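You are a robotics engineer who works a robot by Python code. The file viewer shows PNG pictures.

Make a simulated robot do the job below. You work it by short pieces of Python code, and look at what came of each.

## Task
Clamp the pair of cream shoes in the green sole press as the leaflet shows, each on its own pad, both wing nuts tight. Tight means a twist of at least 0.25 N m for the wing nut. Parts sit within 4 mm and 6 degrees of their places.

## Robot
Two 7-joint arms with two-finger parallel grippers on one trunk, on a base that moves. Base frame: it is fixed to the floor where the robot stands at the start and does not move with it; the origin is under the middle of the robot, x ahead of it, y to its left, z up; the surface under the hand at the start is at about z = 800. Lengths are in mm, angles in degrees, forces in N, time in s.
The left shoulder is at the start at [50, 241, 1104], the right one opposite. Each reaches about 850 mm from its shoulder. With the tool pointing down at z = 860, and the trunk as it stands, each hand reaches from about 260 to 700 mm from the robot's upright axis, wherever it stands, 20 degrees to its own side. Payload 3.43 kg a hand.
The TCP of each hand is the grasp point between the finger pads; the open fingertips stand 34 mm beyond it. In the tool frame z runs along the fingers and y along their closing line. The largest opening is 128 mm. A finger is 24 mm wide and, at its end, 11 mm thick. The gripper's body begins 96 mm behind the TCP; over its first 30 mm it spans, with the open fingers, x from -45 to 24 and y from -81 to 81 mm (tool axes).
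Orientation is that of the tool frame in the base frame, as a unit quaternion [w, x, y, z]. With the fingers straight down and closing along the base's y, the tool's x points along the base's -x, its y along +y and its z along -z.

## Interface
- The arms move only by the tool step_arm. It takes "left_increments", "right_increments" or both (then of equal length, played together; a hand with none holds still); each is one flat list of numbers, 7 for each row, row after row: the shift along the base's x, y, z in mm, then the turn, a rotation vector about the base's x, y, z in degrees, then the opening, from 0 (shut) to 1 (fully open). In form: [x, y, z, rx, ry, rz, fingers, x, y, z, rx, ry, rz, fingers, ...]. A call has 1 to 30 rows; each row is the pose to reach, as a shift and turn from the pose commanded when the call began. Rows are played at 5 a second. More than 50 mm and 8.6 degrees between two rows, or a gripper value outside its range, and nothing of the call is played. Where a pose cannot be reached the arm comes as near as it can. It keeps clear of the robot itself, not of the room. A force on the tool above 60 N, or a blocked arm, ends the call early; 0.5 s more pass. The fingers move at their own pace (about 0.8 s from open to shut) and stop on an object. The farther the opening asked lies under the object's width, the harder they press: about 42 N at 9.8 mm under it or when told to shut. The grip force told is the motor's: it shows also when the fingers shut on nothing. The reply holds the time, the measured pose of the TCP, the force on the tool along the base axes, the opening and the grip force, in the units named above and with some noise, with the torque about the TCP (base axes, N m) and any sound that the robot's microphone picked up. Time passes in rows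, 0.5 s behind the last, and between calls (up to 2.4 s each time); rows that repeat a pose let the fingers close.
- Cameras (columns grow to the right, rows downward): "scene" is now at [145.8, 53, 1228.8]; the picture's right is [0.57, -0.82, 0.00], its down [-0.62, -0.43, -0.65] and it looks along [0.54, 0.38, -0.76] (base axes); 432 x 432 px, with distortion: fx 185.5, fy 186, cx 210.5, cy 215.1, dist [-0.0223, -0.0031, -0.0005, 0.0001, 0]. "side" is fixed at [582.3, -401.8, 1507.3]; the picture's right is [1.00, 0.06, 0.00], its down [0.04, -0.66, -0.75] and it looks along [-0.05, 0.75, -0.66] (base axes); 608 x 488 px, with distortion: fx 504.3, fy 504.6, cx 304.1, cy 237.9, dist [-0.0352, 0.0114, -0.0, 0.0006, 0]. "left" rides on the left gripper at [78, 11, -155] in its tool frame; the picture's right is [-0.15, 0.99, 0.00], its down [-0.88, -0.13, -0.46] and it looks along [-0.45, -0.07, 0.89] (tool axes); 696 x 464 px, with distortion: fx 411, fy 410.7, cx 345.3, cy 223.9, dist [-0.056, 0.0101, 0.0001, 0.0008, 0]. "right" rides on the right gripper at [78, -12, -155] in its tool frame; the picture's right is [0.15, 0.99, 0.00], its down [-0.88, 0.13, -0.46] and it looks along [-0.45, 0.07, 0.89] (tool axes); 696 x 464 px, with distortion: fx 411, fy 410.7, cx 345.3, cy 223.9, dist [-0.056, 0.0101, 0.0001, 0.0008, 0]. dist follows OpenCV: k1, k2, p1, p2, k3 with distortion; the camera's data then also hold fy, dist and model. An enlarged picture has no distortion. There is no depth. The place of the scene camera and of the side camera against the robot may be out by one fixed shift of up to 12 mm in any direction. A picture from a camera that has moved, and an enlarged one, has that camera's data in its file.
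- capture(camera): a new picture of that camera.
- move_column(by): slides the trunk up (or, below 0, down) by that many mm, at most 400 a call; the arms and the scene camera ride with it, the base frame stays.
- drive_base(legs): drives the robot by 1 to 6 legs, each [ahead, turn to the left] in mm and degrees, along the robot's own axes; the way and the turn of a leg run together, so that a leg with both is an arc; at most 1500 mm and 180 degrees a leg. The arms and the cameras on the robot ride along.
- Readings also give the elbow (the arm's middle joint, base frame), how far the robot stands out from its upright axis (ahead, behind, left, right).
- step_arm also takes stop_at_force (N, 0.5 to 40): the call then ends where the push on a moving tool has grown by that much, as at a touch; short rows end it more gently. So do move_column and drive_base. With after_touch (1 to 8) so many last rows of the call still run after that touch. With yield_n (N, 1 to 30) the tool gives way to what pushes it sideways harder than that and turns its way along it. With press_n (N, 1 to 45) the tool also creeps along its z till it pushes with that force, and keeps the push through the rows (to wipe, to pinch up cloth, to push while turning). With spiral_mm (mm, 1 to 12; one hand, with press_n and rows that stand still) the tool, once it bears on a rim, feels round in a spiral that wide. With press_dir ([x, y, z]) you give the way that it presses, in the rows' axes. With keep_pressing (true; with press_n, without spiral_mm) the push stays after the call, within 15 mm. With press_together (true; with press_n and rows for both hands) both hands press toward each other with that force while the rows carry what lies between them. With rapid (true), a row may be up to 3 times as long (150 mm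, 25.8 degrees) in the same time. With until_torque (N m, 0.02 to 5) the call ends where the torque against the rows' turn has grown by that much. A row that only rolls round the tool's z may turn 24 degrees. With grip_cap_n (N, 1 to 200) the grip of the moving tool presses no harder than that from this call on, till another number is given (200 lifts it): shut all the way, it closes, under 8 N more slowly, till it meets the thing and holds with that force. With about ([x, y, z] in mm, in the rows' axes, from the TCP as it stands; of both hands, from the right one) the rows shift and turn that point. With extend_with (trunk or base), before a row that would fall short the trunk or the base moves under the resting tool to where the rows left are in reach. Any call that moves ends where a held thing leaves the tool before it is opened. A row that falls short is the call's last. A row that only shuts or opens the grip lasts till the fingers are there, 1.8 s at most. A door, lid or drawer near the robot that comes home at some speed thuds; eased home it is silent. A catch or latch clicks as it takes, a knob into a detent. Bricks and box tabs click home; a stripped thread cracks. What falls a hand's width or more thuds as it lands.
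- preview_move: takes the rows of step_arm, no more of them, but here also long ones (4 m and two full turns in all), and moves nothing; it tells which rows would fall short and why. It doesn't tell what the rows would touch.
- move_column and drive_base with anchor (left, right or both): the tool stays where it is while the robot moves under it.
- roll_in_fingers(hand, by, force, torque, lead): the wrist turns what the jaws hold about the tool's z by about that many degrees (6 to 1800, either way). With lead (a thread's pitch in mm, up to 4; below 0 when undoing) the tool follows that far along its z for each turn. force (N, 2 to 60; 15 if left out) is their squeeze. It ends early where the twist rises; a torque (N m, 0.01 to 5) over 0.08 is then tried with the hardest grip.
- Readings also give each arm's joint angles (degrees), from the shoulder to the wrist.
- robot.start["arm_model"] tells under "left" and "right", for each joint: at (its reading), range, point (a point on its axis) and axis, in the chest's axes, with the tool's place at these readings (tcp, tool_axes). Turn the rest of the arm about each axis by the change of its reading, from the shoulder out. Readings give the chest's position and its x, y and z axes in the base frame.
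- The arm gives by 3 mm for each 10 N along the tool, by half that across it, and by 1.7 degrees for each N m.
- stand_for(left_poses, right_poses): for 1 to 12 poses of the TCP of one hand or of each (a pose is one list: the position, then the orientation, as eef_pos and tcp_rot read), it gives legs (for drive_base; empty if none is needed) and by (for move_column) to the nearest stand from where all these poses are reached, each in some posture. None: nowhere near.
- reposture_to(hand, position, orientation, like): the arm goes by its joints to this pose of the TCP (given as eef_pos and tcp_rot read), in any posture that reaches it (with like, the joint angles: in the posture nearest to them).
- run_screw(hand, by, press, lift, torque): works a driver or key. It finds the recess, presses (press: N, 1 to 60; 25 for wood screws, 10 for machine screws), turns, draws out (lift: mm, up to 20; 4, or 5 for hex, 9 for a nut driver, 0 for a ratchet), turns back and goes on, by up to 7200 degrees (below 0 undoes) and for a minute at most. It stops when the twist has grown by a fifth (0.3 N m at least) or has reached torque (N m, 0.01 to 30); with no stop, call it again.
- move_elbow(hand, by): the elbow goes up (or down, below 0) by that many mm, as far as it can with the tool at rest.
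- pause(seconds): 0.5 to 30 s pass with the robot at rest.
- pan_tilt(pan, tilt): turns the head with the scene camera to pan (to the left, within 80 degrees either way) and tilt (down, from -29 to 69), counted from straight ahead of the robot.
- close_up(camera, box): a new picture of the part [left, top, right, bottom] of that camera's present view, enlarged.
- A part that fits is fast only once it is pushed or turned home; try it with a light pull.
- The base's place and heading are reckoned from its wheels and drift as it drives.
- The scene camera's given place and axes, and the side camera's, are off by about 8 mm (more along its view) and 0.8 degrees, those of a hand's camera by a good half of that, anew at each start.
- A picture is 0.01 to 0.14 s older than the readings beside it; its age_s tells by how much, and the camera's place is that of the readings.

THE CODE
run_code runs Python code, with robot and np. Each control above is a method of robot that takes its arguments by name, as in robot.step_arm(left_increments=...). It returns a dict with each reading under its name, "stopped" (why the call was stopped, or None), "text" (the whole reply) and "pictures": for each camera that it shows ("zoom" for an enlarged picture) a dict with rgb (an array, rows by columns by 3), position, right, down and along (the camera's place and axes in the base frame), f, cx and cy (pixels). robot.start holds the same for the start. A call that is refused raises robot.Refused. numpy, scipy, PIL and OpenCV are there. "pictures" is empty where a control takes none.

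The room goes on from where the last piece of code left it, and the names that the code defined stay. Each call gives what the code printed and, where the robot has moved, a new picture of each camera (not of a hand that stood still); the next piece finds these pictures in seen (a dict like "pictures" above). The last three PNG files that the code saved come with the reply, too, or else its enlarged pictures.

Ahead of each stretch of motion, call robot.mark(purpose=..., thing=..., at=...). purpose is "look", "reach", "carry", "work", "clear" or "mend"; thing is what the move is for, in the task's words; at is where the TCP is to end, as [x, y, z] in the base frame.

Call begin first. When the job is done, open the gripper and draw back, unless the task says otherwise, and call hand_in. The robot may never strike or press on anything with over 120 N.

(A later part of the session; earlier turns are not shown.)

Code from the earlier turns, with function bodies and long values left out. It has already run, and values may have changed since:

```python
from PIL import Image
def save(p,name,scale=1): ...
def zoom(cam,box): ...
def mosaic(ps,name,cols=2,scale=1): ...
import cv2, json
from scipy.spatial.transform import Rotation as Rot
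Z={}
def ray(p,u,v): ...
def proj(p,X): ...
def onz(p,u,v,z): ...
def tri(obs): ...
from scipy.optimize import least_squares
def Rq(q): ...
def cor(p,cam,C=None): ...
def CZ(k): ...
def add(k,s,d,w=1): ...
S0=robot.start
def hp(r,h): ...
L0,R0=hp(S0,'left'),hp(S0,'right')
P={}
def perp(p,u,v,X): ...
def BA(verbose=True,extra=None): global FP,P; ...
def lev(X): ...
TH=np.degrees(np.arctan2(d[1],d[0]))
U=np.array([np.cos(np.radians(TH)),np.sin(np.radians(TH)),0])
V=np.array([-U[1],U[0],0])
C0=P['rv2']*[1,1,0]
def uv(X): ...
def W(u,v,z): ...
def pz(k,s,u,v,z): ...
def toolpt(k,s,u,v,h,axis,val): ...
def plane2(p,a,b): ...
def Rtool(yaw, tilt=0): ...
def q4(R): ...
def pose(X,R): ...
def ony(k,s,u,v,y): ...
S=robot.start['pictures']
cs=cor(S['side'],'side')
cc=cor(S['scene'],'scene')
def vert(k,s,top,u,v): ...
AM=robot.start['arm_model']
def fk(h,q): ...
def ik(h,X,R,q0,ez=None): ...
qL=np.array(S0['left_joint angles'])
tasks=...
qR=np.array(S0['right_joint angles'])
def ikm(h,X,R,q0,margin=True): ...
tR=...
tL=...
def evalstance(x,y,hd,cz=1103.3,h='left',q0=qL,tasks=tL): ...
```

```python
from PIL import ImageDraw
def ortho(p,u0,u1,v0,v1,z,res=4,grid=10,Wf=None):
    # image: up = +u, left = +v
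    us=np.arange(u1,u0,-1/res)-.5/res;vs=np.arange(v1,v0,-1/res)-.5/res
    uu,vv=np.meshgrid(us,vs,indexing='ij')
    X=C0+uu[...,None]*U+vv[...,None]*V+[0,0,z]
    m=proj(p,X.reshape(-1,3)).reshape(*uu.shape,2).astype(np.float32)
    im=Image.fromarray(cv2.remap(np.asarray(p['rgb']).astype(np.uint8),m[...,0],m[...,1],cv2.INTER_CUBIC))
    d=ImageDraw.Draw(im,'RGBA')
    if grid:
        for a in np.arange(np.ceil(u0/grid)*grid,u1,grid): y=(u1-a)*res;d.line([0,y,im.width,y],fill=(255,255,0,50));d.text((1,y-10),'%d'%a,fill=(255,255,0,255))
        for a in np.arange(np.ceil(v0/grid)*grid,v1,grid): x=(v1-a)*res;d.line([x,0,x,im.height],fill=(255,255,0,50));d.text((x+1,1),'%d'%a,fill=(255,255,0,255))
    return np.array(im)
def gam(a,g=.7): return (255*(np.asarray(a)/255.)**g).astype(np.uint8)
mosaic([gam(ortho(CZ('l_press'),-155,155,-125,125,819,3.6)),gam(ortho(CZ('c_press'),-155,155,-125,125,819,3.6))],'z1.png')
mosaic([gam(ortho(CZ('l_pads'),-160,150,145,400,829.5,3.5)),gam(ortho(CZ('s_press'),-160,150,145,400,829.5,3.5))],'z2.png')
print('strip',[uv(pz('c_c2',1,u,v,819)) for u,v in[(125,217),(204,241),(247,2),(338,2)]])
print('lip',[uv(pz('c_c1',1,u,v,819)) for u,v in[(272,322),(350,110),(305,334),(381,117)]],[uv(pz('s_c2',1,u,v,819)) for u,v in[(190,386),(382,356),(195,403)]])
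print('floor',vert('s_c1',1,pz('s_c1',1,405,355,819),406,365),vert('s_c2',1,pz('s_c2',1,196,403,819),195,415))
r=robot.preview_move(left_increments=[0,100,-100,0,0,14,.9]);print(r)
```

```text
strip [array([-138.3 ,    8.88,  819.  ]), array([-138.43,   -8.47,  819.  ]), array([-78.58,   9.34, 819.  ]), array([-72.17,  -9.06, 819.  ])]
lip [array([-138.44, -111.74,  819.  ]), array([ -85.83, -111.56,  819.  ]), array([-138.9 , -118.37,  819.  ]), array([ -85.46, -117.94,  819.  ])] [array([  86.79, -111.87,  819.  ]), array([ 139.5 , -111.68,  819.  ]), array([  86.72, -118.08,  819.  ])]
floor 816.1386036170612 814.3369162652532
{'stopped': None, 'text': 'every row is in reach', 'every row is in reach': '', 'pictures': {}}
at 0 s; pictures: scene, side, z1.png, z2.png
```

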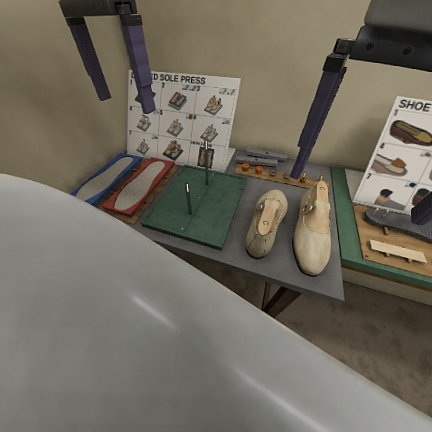

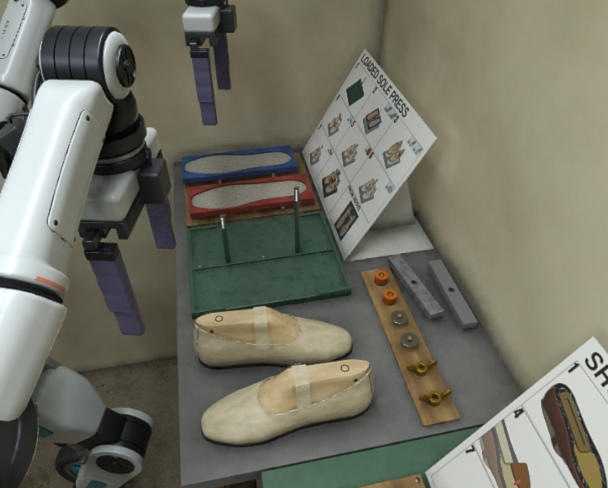

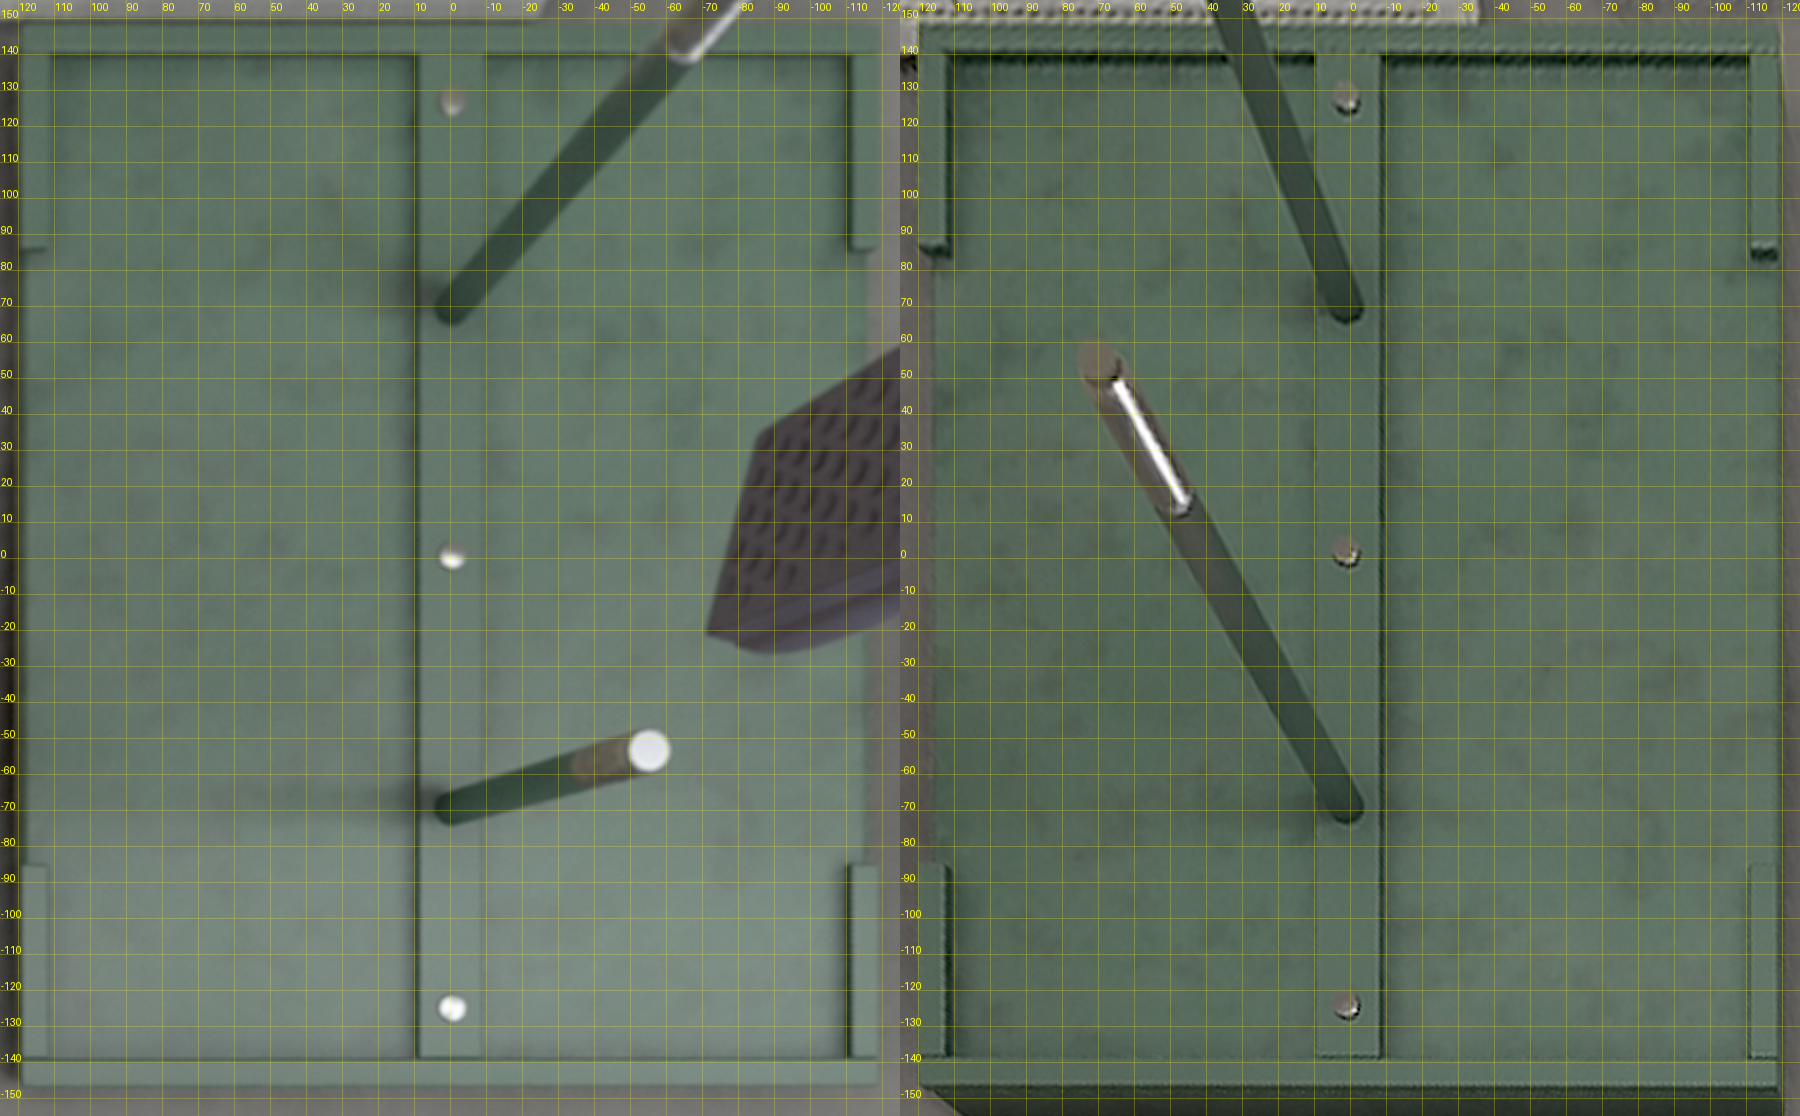

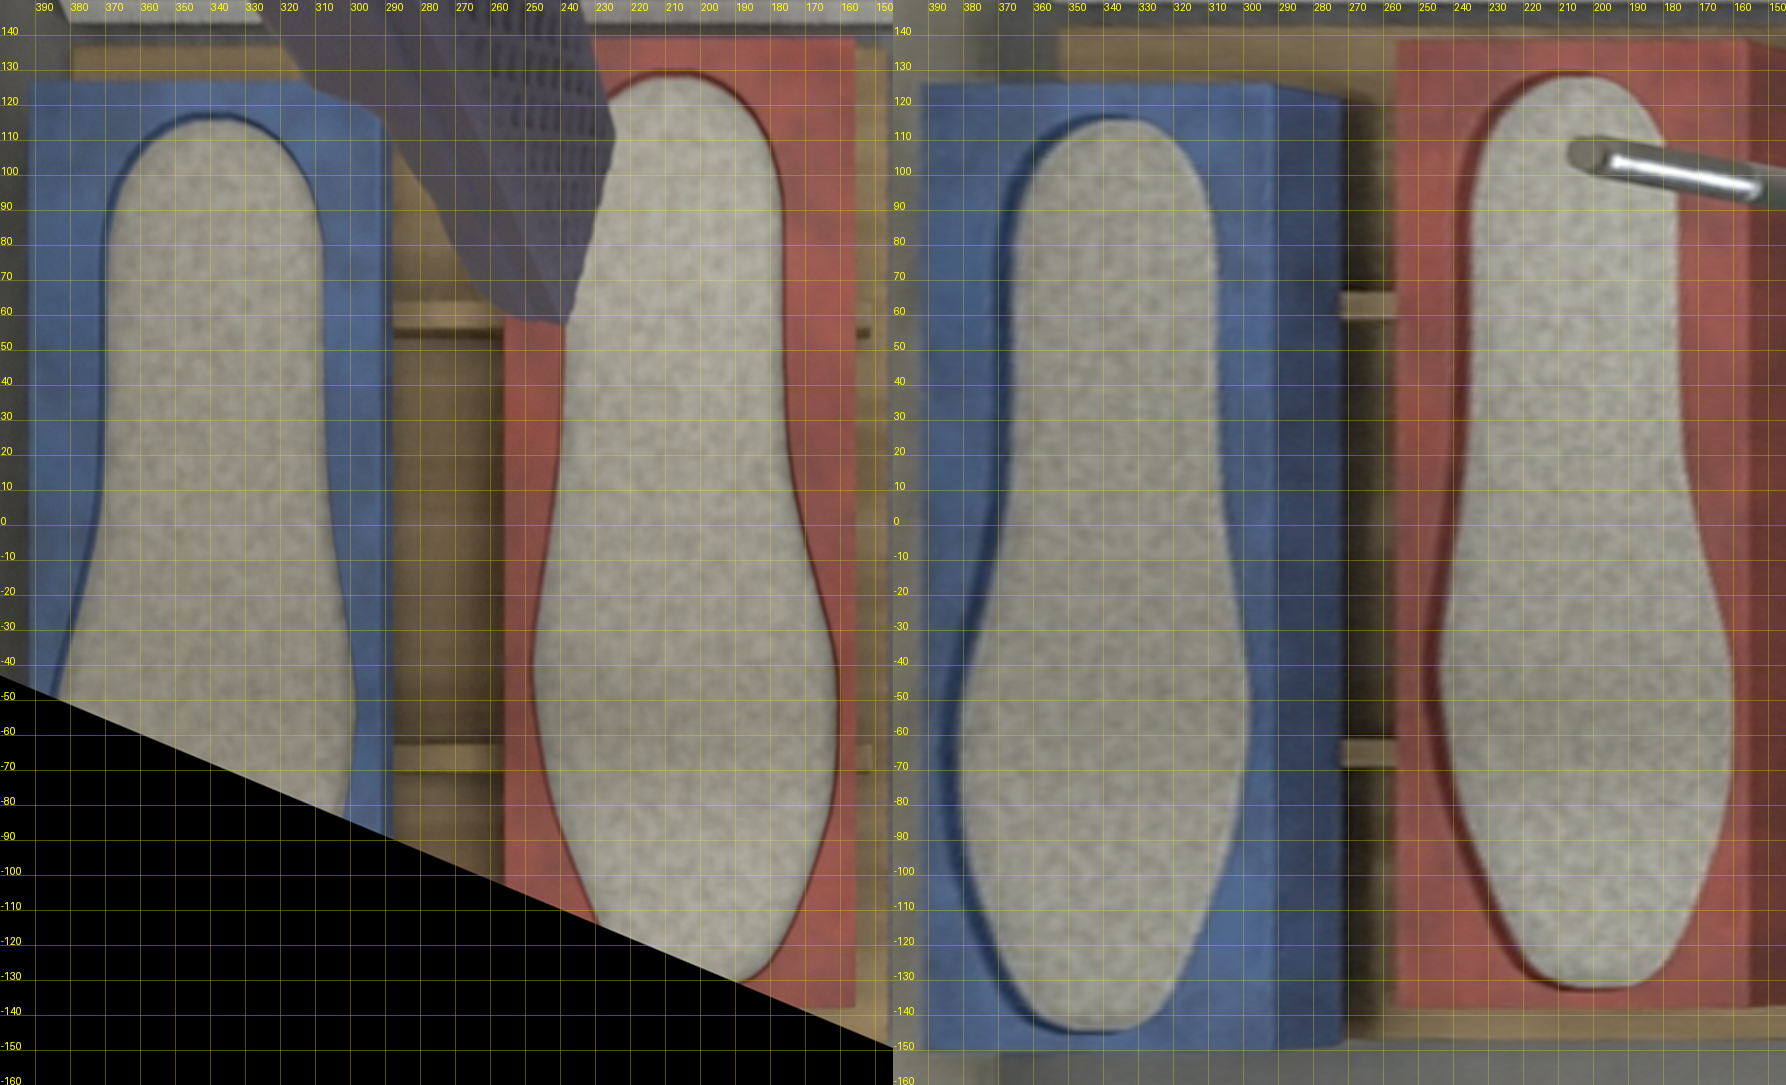

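```python
from scipy.spatial.transform import Slerp
from scipy.ndimage import uniform_filter1d
LAST=robot.start
CMD={h:[np.array(S0[h+'_eef_pos'],float),Rq(S0[h+'_tcp_rot']),1.0] for h in('left','right')}
def meas(h,r=None): return hp(r or LAST,h)
def sync(h):
    p,R,w=meas(h);CMD[h][0]=p;CMD[h][1]=R
def plan(h,wps,v=42,w=7.5,blend=1.2,n=None,ease=1.5):
    pts=[CMD[h]]+[list(a) for a in wps]
    for i in range(1,len(pts)):
        pts[i]=[pts[i][j] if j<len(pts[i]) and pts[i][j] is not None else pts[i-1][j] for j in range(3)]+[pts[i][3] if len(pts[i])>3 else v]
    s=[0]
    for a,b in zip(pts,pts[1:]):
        s.append(s[-1]+max(np.linalg.norm(np.array(b[0])-a[0])/b[3],np.degrees((b[1]*a[1].inv()).magnitude())/w,abs(b[2]-a[2])/.3,1e-3))
    s=np.array(s);T=s[-1];ds=.02;t=np.arange(0,T+ds,ds).clip(0,T)
    Pp=np.stack([np.interp(t,s,[p[0][k] for p in pts]) for k in range(3)],1);G=np.interp(t,s,[p[2] for p in pts])
    Q=Slerp(s,Rot.concatenate([p[1] for p in pts]))(t).as_quat()
    for i in range(1,len(Q)):
        if Q[i]@Q[i-1]<0:Q[i]*=-1
    A=np.c_[Pp,Q,G];k=max(1,int(max(blend,.02)/ds));A=np.r_[np.repeat(A[:1],k,0),A,np.repeat(A[-1:],k,0)]
    A=uniform_filter1d(A,k,axis=0,mode='nearest')[k//2:len(A)-k//2+1]
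    N=n or max(1,int(np.ceil(len(A)*ds)));idx=np.round(np.linspace(0,len(A)-1,N+1)[1:]).astype(int)
    out=[(A[i,:3],Rot.from_quat(A[i,3:7]),float(np.clip(A[i,7],0,1))) for i in idx]
    out[-1]=(np.array(pts[-1][0],float),pts[-1][1],pts[-1][2]);return out
def rows(h,poses):
    p0,R0,_=CMD[h];o=[]
    for p,R,g in poses: o+=list(p-p0)+list(np.degrees((R*R0.inv()).as_rotvec()))+[g]
    return [float(a) for a in o]
def rep(r,hs=('left','right')):
    print('t',r['clock'],'stopped:',r['stopped'])
    for h in hs:
        p,R,w=hp(r,h);e=(R*Rtool(TH).inv()).as_rotvec(degrees=True)
        print(h,'uv',uv(p),'rot(u,v,z)',np.array([e@U,e@V,e[2]]),'w',w,'grip',r[h+'_gripper_force'],'F',r[h+'_force'],'M',r[h+'_moment'],'\n   q',r[h+'_joint angles'],'elbow',uv(r[h+'_elbow']).round(0),'off',p-CMD[h][0],(R*CMD[h][1].inv()).as_rotvec(degrees=True))
    known=('clock','left_','right_','trunk','robot x','stands','chest','head')
    ex=[l for l in r['text'].split('\n') if not l.startswith(known)]
    if ex: print(ex)
def play(d,quiet=False,**kw):
    global LAST
    N=max(len(a) for a in d.values());d={h:a+[a[-1]]*(N-len(a)) for h,a in d.items()}
    for i in range(0,N,30):
        r=robot.step_arm(**{h+'_increments':rows(h,a[i:i+30]) for h,a in d.items()},**kw);LAST=r
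        for h,a in d.items(): CMD[h]=list(a[i:i+30][-1])
        if r['stopped']:
            for h in d: sync(h)
            break
    if not quiet: rep(r,list(d))
    return r
def go(h,wps,hold=0,quiet=False,pk={},**kw):
    a=plan(h,wps,**pk);return play({h:a+[a[-1]]*hold},quiet,**kw)
def mark(purpose,thing,at): robot.mark(purpose=purpose,thing=thing,at=[float(a) for a in at])
RED=np.array([0.6,205.7]);BLUE=np.array([-11.7,341.0])
mark('reach','red pad',W(*RED,856.5))
a=plan('left',[(W(*RED,935),Rtool(TH),.92),(W(*RED,890),None,None,25)])
print(len(a),robot.preview_move(left_increments=rows('left',a))['text'])
r=play({'left':a})
```

```text
9 every row is in reach
t 2.4 stopped: None
left uv [ -0.07 205.64 888.5 ] rot(u,v,z) [ 0.   0.  -0.1] w 118.3 grip 0.0 F [-0.1, 0.2, -0.8] M [-0.01, -0.05, 0.01] 
   q [-24.7, 110.1, 11.3, 92.7, 108.0, -75.2, 21.4] elbow [-279.  297. 1196.] off [-0.63 -0.23 -1.5 ] [ 0.   0.  -0.1]
["left joints allow a turn about the tool's z of: [190.0, -180.0]"]
at 2 s; pictures: scene, left, side
```

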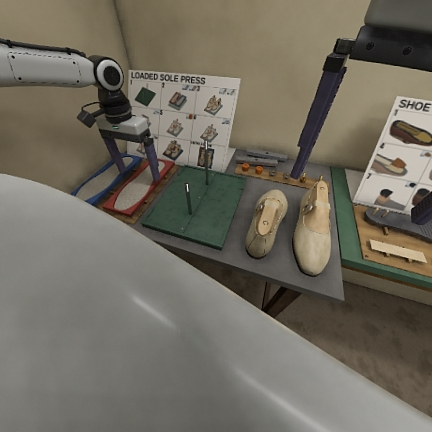

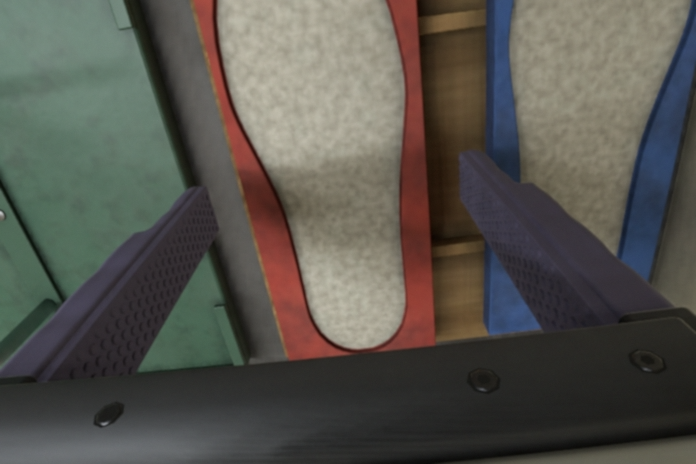

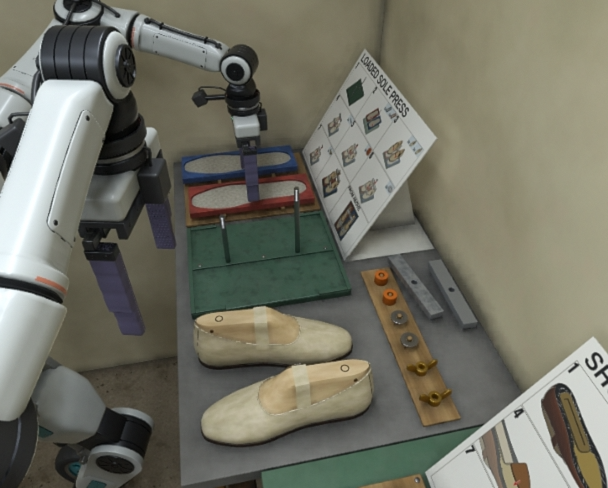

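```python
def over(p,polys=(),pts=(),scale=2,g=.8):
    im=Image.fromarray(gam(p['rgb'],g));im=im.resize((int(im.width*scale),int(im.height*scale)),Image.LANCZOS);d=ImageDraw.Draw(im,'RGBA')
    cols=[(0,255,255,200),(255,255,0,200),(255,0,255,200),(0,255,0,200)]
    for j,pl in enumerate(polys):
        pl=np.array(pl);Q=np.concatenate([np.linspace(a,b,12) for a,b in zip(pl[:-1],pl[1:])])
        m=(proj(p,Q)+.5)*scale-.5;d.line([tuple(a) for a in m],fill=cols[j%4],width=1)
    for X in pts:
        u,v=(proj(p,X)[0]+.5)*scale-.5;d.line([u-5,v,u+5,v],fill=(255,0,0,255));d.line([u,v-5,u,v+5],fill=(255,0,0,255))
    return np.array(im)
def rect(c,l,w,z): return [W(c[0]+a*l/2,c[1]+b*w/2,z) for a,b in[(-1,-1),(1,-1),(1,1),(-1,1),(-1,-1)]]
def tips(h):
    p,R,w=meas(h);return [p+R.apply([a*FP[0],b*(w/2+FP[1]),FP[2]]) for a in(1,-1) for b in(1,-1)]
def zat(cam,X,half):
    p=cor(robot.capture(camera=cam)['pictures'][cam],cam);u,v=proj(p,X)[0];H,Wd=p['rgb'].shape[:2];hv=half*H/Wd
    u=np.clip(u,half,Wd-half);v=np.clip(v,hv,H-hv)
    return zoom(cam,[float(u-half),float(v-hv),float(u+half),float(v+hv)])
Z['l_1']=zoom('left',[0,0,696,464]);Z['s_1']=zat('side',W(0,206,850),55);Z['c_1']=zat('scene',W(0,206,850),40)
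pl=[rect(RED,276,100,829.5),rect(BLUE,276,100,829.5),rect((0.5,60.3),278.4,102.7,819)]
Image.fromarray(over(CZ('l_1'),pl,tips('left')+[P['rv3']])).save('z1.png')
mosaic([over(CZ('s_1'),pl,tips('left'),1.6),over(CZ('c_1'),pl,tips('left'),1.8)],'z2.png')
print(Z['c_1']['position'],Z['c_press']['position'],LAST['chest position'],LAST['robot x, y, heading'])
```

```text
[ 145.8   53.  1228.8] [ 145.8   53.  1228.8] [-0.9, -0.5, 1103.4] [-2.4, 3.7, 0.1]
at 2 s; pictures: z1.png, z2.png
```

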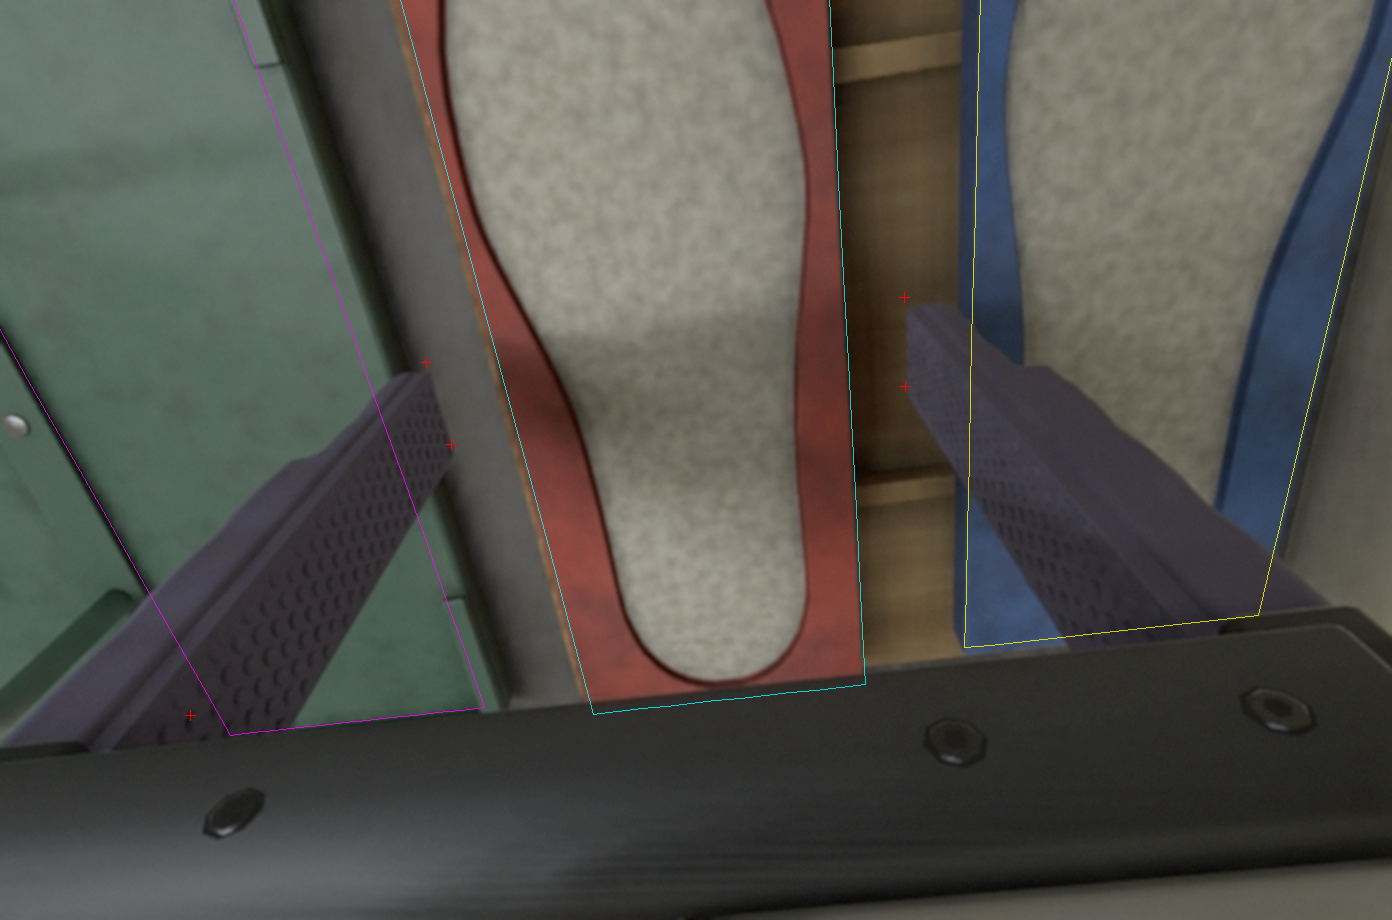

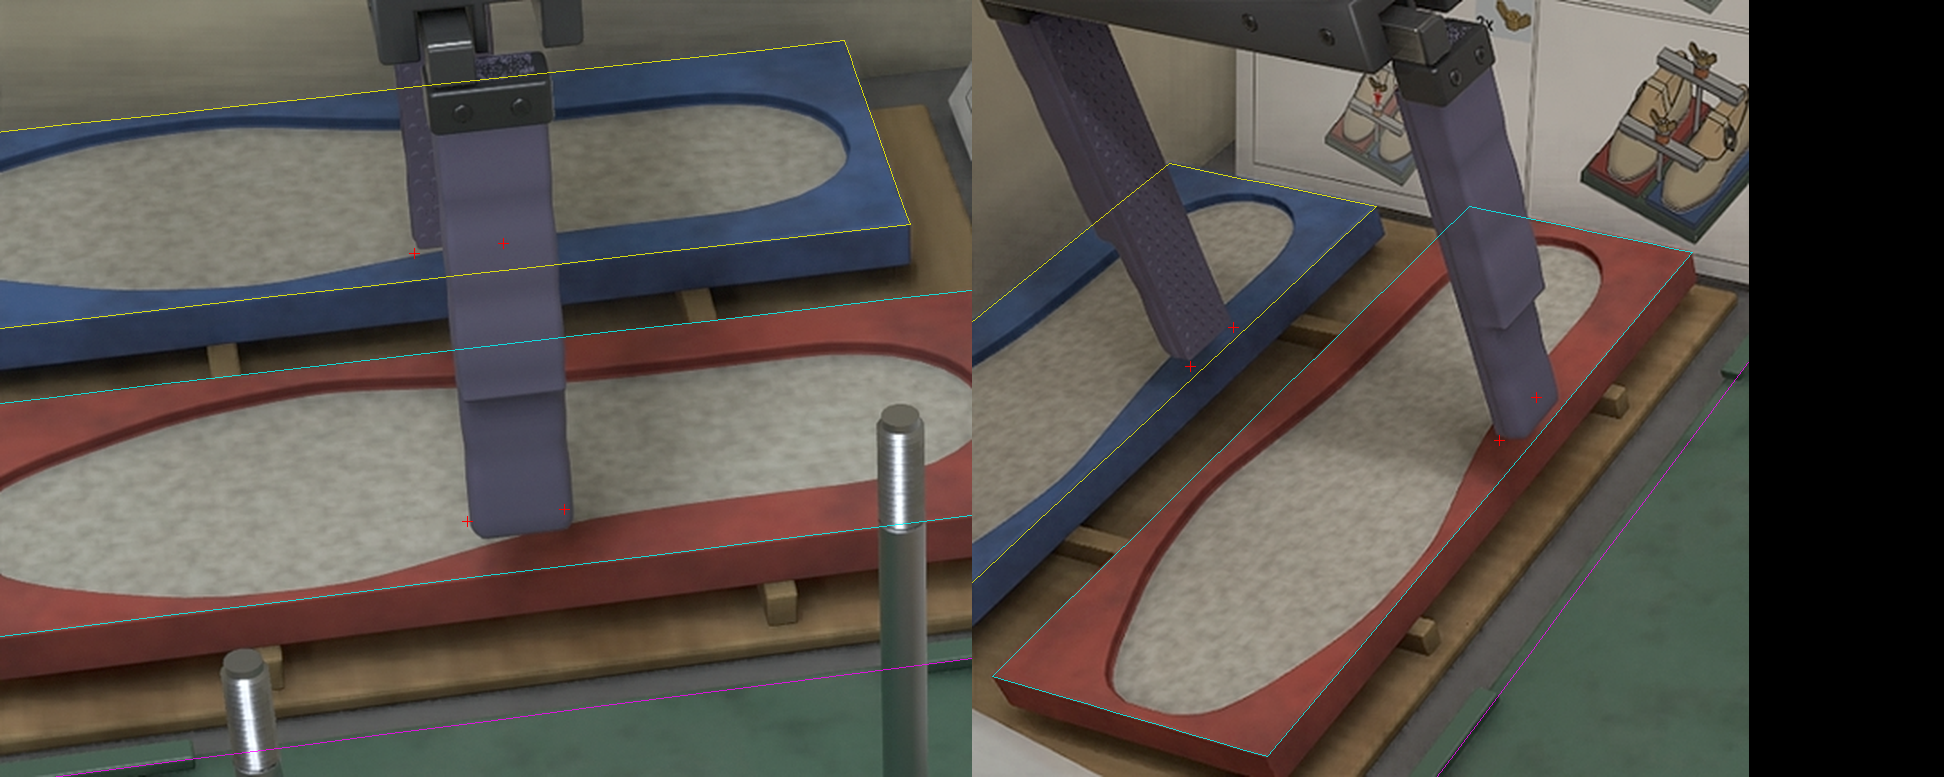

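```python
MT={}
for h,H in(('left',L0),('right',R0)):
    p=robot.start['pictures'][h];Rc=np.c_[p['right'],p['down'],p['along']]
    MT[h]=(H[1].inv().apply(p['position']-H[0]),H[1].inv()*Rot.from_matrix(Rc));print(h,MT[h][0],MT[h][1].as_matrix().T.round(4).tolist())
def tcp_from(p,h):
    R=Rot.from_matrix(np.c_[p['right'],p['down'],p['along']])*MT[h][1].inv();return p['position']-R.apply(MT[h][0]),R
for i in range(4):
    r=robot.capture(camera='left');p=r['pictures']['left'];x,R=tcp_from(p,'left');print(list(r.keys()) if i==0 else '',p['position'],uv(x),(R*Rtool(TH).inv()).as_rotvec(degrees=True))
print(r['text']);print(LAST['left_tcp_rot'],LAST['left_eef_pos'])
print(uv(tcp_from(Z['l_1'],'left')[0]))
```

```text
left [  78.12   11.24 -153.  ] [[-0.144, 0.9896, 0.0015], [-0.8808, -0.1275, -0.456], [-0.4511, -0.067, 0.89]]
right [  77.58  -11.86 -153.2 ] [[0.1493, 0.9888, 0.0004], [-0.8794, 0.133, -0.4572], [-0.4521, 0.0679, 0.8894]]
['stopped', 'text', 'taken', 'pictures'] [ 328.4  508.2 1043. ] [  2.14 206.12 890.11] [ 0.15 -0.06 -0.26]
 [ 328.4  508.2 1043. ] [  2.14 206.12 890.11] [ 0.15 -0.06 -0.26]
 [ 328.4  508.2 1043. ] [  2.14 206.12 890.11] [ 0.15 -0.06 -0.26]
 [ 328.4  508.2 1043. ] [  2.14 206.12 890.11] [ 0.15 -0.06 -0.26]
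taken
[0.0, -0.128, 0.992, 0.0] [405.0, 516.3, 888.5]
[  2.14 206.12 890.11]
at 2 s; pictures: none, as the robot has not moved
```

```python
def fkw(r,h):
    x,R,_=fk(h,np.array(r[h+'_joint angles']));A=np.array(r['chest axes']).T;return np.array(r['chest position'])+A@x,Rot.from_matrix(A@R)
NOM={'left':np.array([78,11,-155.]),'right':np.array([78,-12,-155.])}
def camtcp(p,h,R): return p['position']-R.apply(NOM[h])
for nm,r,h,p in[('start',S0,'left',S0['pictures']['left']),('start',S0,'right',S0['pictures']['right']),('now',LAST,'left',Z['l_1']),('now-own',LAST,'left',LAST['pictures'].get('left')),('seen',LAST,'left',seen['left'] if 'left' in seen else None)]:
    if p is None: continue
    x,R=fkw(r,h);print(nm,h,'eef',r[h+'_eef_pos'],'fk',x,'cam',camtcp(p,h,R),p['position'],p['right'],p['down'],p['along'],p['age_s'])
print(CMD['left'][0],LAST['pictures'].keys())
```

```text
start left eef [376.2, 426.9, 1121.1] fk [ 375.39  425.92 1119.31] cam [ 376.02  427.02 1119.08] [ 298.1  438.3 1274.1] [ 0.15  0.99 -0.  ] [ 0.88 -0.13  0.46] [ 0.45 -0.07 -0.89] 0.042
start right eef [372.8, 1.1, 1097.8] fk [ 371.73    0.79 1097.69] cam [ 373.32    1.37 1096.06] [ 295.2  -10.6 1251. ] [-0.15  0.99 -0.  ] [0.88 0.13 0.46] [ 0.45  0.07 -0.89] 0.033
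now left eef [405.0, 516.3, 888.5] fk [404.37 516.14 888.27] cam [406.4  517.76 887.9 ] [ 328.4  508.2 1043. ] [-0.11  0.99  0.  ] [0.88 0.1  0.46] [ 0.45  0.05 -0.89] 0.034
seen left eef [405.0, 516.3, 888.5] fk [404.37 516.14 888.27] cam [406.4  517.76 887.9 ] [ 328.4  508.2 1043. ] [-0.11  0.99  0.  ] [0.88 0.1  0.46] [ 0.45  0.05 -0.89] 0.034
[405.63 516.53 890.  ] dict_keys([])
at 2 s; pictures: none, as the robot has not moved
```

```python
def now(h):
    p=robot.capture(camera=h)['pictures'][h];return tcp_from(p,h)
def meas(h,r=None):
    x,R=now(h);return x,R,LAST[h+'_gripper_width']
def show(h):
    x,R=now(h);e=(R*Rtool(TH).inv()).as_rotvec(degrees=True);print(h,'cam-pose',uv(x),np.array([e@U,e@V,e[2]]),'off',x-CMD[h][0],(R*CMD[h][1].inv()).as_rotvec(degrees=True));return x,R
sync('left')
r=go('left',[(W(*RED,856.3),Rtool(TH),.86,14)],hold=1)
show('left')
r=go('left',[(None,None,.6)],hold=2)
G0=show('left')
Z['s_1']=zat('side',W(0,206,830),70);Z['c_1']=zat('scene',W(0,206,830),45)
mosaic([over(CZ('s_1'),pl,tips('left'),1.6),over(CZ('c_1'),pl,tips('left'),1.8)],'z2.png')
```

```text
t 4.2 stopped: None
left uv [ -0.42 205.11 855.6 ] rot(u,v,z) [0.01 0.11 0.49] w 110.1 grip 0.1 F [0.7, -0.2, 0.5] M [-0.03, -0.02, -0.02] 
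   q [-30.0, 109.7, 11.6, 92.9, 107.0, -70.2, 22.3] elbow [-269.  294. 1188.] off [-0.83 -0.83 -0.7 ] [-0.01  0.11  0.49]
["left joints allow a turn about the tool's z of: [190.0, -180.0]"]
left cam-pose [ -0.32 206.13 855.2 ] [0.06 0.07 0.3 ] off [-1.    0.18 -1.1 ] [0.04 0.08 0.3 ]
t 5.8 stopped: None
left uv [ -0.28 204.87 855.7 ] rot(u,v,z) [0.01 0.11 0.49] w 99.9 grip 41.6 F [0.9, 1.3, 0.9] M [-0.15, 0.08, 0.02] 
   q [-30.0, 109.7, 11.6, 92.9, 107.0, -70.2, 22.3] elbow [-271.  295. 1186.] off [-0.63 -1.03 -0.6 ] [-0.01  0.11  0.49]
["left joints allow a turn about the tool's z of: [190.0, -180.0]"]
left cam-pose [ -0.27 205.88 855.3 ] [0.07 0.06 0.26] off [-0.88 -0.05 -1.  ] [0.05 0.08 0.26]
at 6 s; pictures: scene, left, side, z2.png
```

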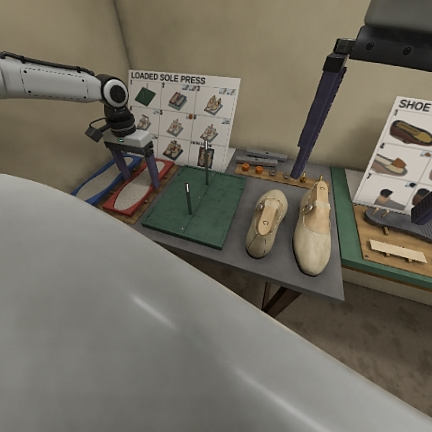

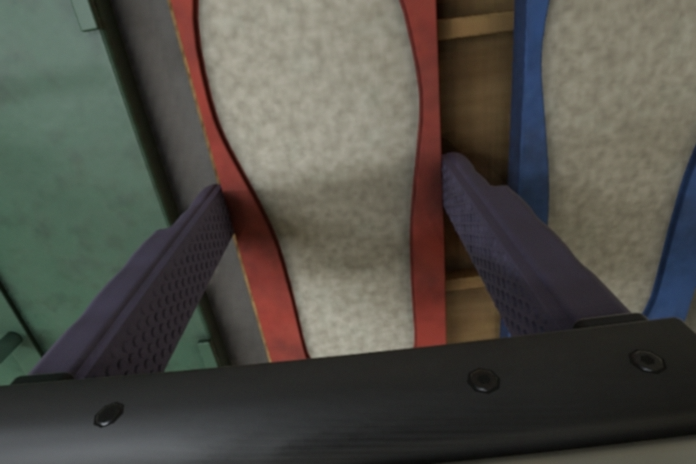

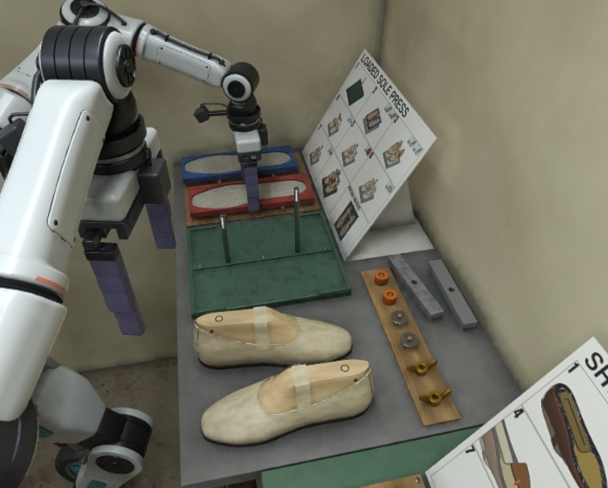

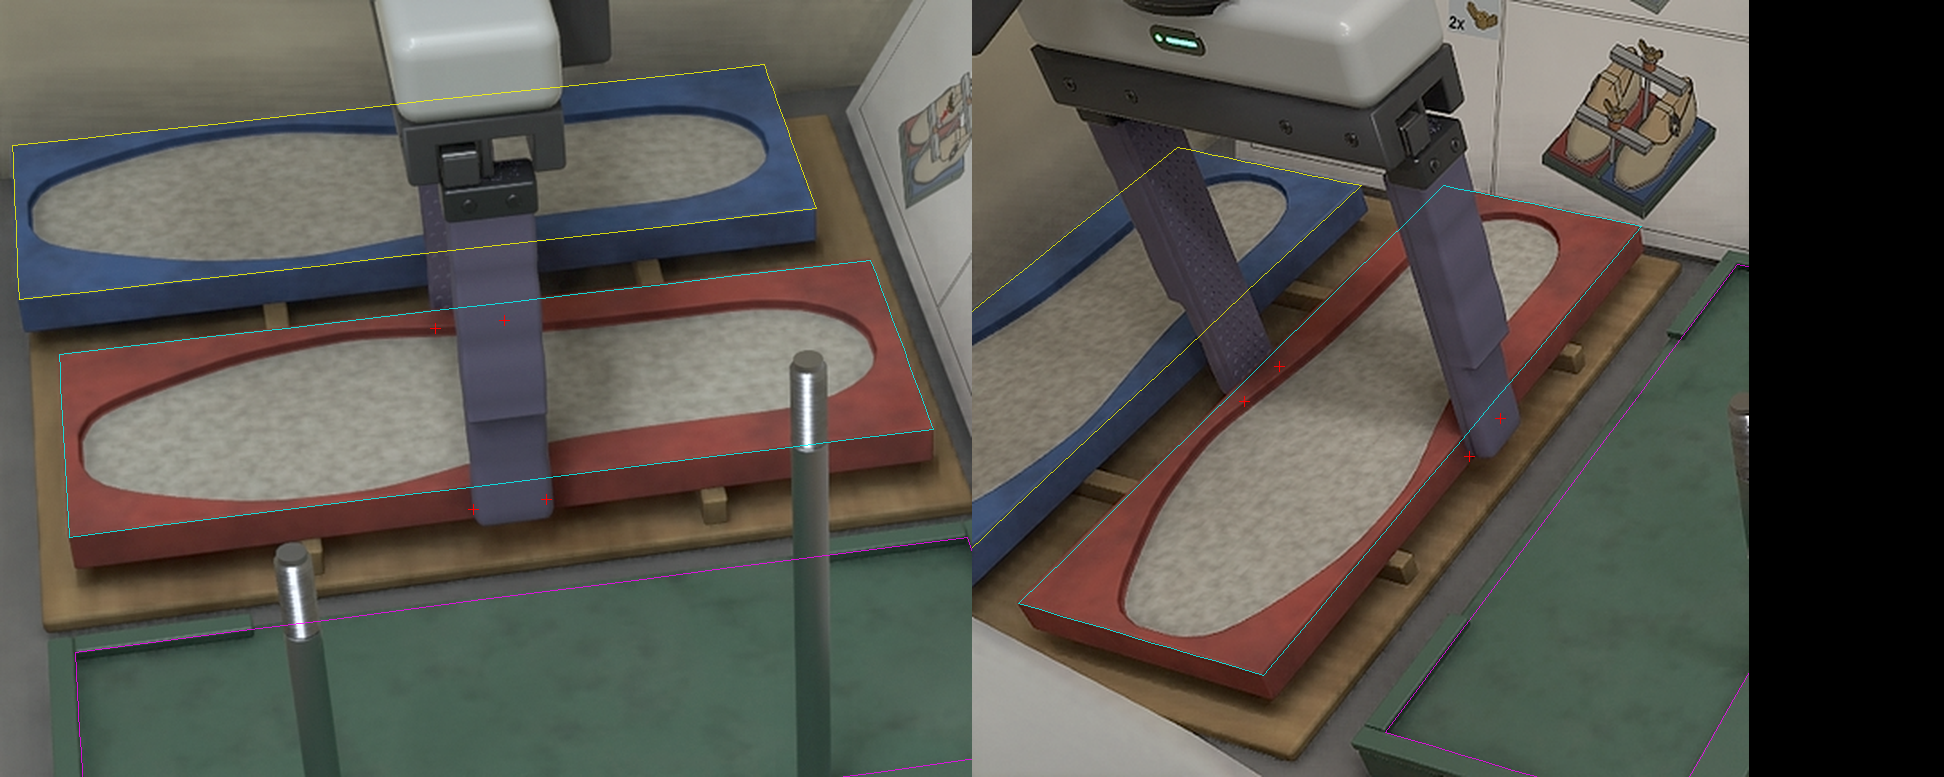

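```python
c=uv(CMD['left'][0])
mark('carry','red pad',W(c[0],c[1]-145.4,c[2]-1))
r=go('left',[(W(c[0],c[1],c[2]+26),None,None,20),(W(c[0]-.1,c[1]-145.4,c[2]+26),None,None,35),(W(c[0]-.1,c[1]-145.4,c[2]+7),None,None,14)],hold=1)
x,R=show('left')
def held(pts,G,h): 
    x,R=now(h);return [x+(R*G[1].inv()).apply(np.array(X)-G[0]) for X in pts]
top=held(rect(RED,276,100,829.5),G0,'left');bot=held(rect(RED,276,100,816.3),G0,'left');print(uv(np.array(bot)))
pk=rect((0.5,60.3),278.4,102.7,819)
for i,X in enumerate([W(-135,15,825),W(135,15,825),W(-135,105,825)]):
    Z['s_%d'%i]=zat('side',X,25);Z['c_%d'%i]=zat('scene',X,18)
mosaic([over(CZ(k),[top,bot,pk],[],1.1 if k[0]=='s' else 1.24) for k in['s_0','s_1','s_2','c_0','c_1','c_2']],'z1.png',cols=3)
```

```text
t 7.9 stopped: None
left uv [ -1.81  59.33 861.2 ] rot(u,v,z) [0.   0.   0.37] w 99.9 grip 41.7 F [0.4, -0.3, -3.6] M [0.0, -0.03, 0.02] 
   q [-42.8, 127.7, 23.4, 102.3, 113.9, -61.5, 42.7] elbow [-207.  224. 1235.] off [-1.99 -1.53 -2.1 ] [0.   0.   0.37]
["left joints allow a turn about the tool's z of: [220.0, -140.0]"]
left cam-pose [ -0.42  59.78 862.33] [0.07 0.11 0.21] off [-0.76 -0.74 -0.97] [0.04 0.13 0.21]
[[-137.63    9.73  823.44]
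 [ 138.37    9.49  823.21]
 [ 138.46  109.49  823.22]
 [-137.54  109.73  823.45]
 [-137.63    9.73  823.44]]
at 8 s; pictures: scene, left, side
```

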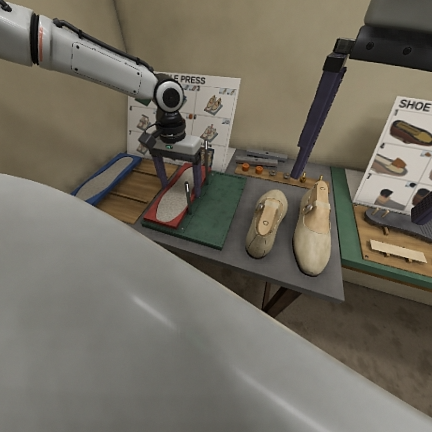

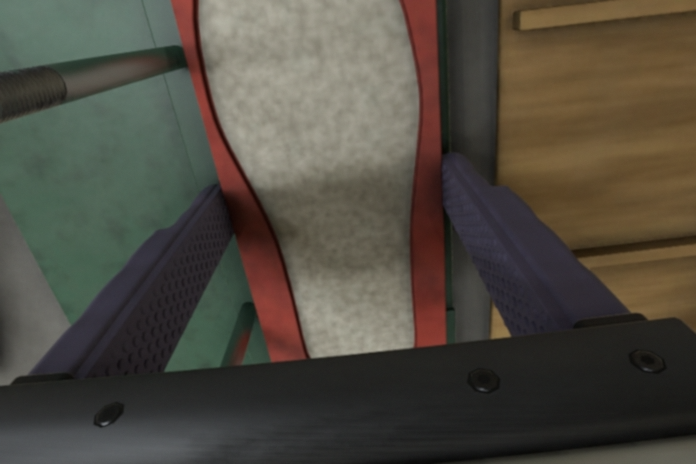

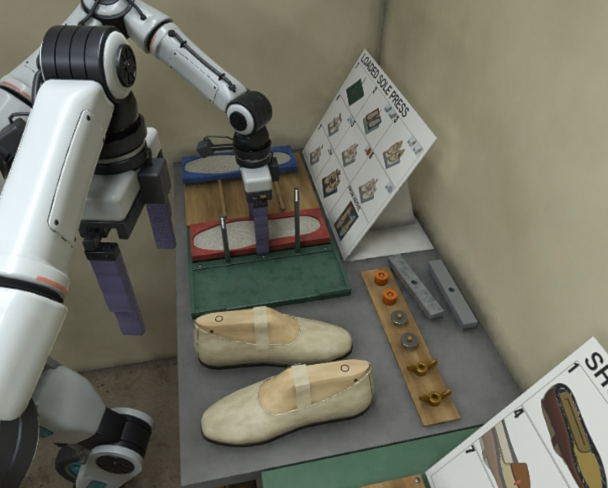

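View /workdir/runs/start0/z1.png

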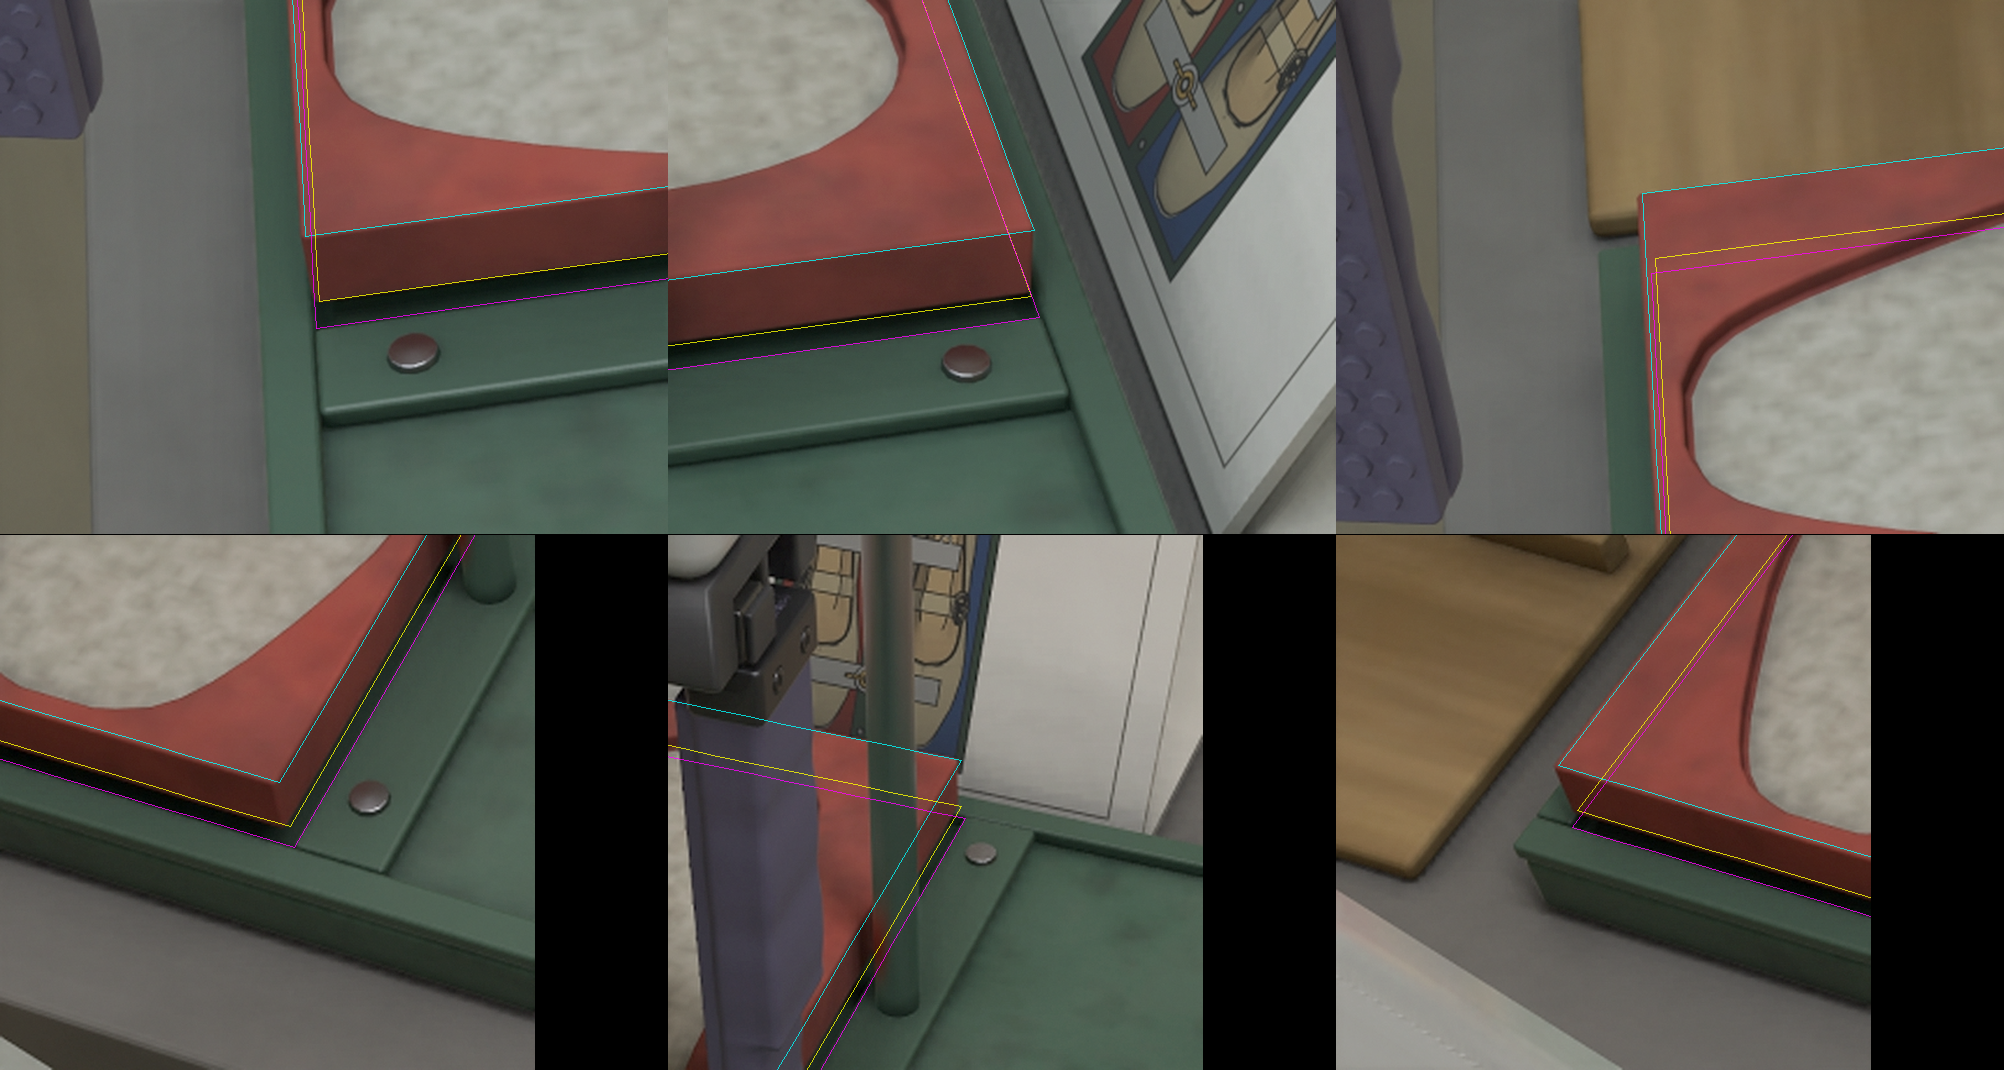

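```python
c=uv(CMD['left'][0])
r=go('left',[(W(c[0]+.5,c[1]+.5,c[2]-2),None,None,3),(W(c[0]+.5,c[1]+.5,c[2]-10.5),None,None,3)],stop_at_force=6)
x,R=show('left')
top=held(rect(RED,276,100,829.5),G0,'left');bot=held(rect(RED,276,100,816.3),G0,'left');print(uv(np.array(bot)))
for i,X in enumerate([W(-135,15,825),W(135,15,825),W(-135,105,825)]):
    Z['s_%d'%i]=zat('side',X,25);Z['c_%d'%i]=zat('scene',X,18)
mosaic([over(CZ(k),[top,bot,pk],[],.9 if k[0]=='s' else 1.0) for k in['s_0','s_1','s_2','c_0','c_1','c_2']],'z1.png',cols=3)
```

```text
t 9.6 stopped: stopped in row 5 (left hand): the force on the tool changed by as much as was asked; the commanded pose now lies on the row's line, as far along as the tool got
left uv [ -0.69  59.65 854.5 ] rot(u,v,z) [0.01 0.11 0.49] w 99.9 grip 41.8 F [-0.4, 1.0, -1.6] M [-0.16, 0.34, -0.09] 
   q [-43.9, 127.8, 23.3, 102.1, 113.5, -60.4, 42.9] elbow [-209.  220. 1232.] off [-1.4  -0.59 -2.34] [-0.13  0.06  0.13]
["left joints allow a turn about the tool's z of: [220.0, -140.0]", "stopped in row 5 (left hand): the force on the tool changed by as much as was asked; the commanded pose now lies on the row's line, as far along as the tool got"]
left cam-pose [  0.81  59.87 856.84] [0.13 0.02 0.35] off [0. 0. 0.] [0. 0. 0.]
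[[-136.22    9.52  817.69]
 [ 139.78    9.94  817.89]
 [ 139.63  109.94  818.  ]
 [-136.37  109.52  817.8 ]
 [-136.22    9.52  817.69]]
at 10 s; pictures: scene, left, side, z1.png
```

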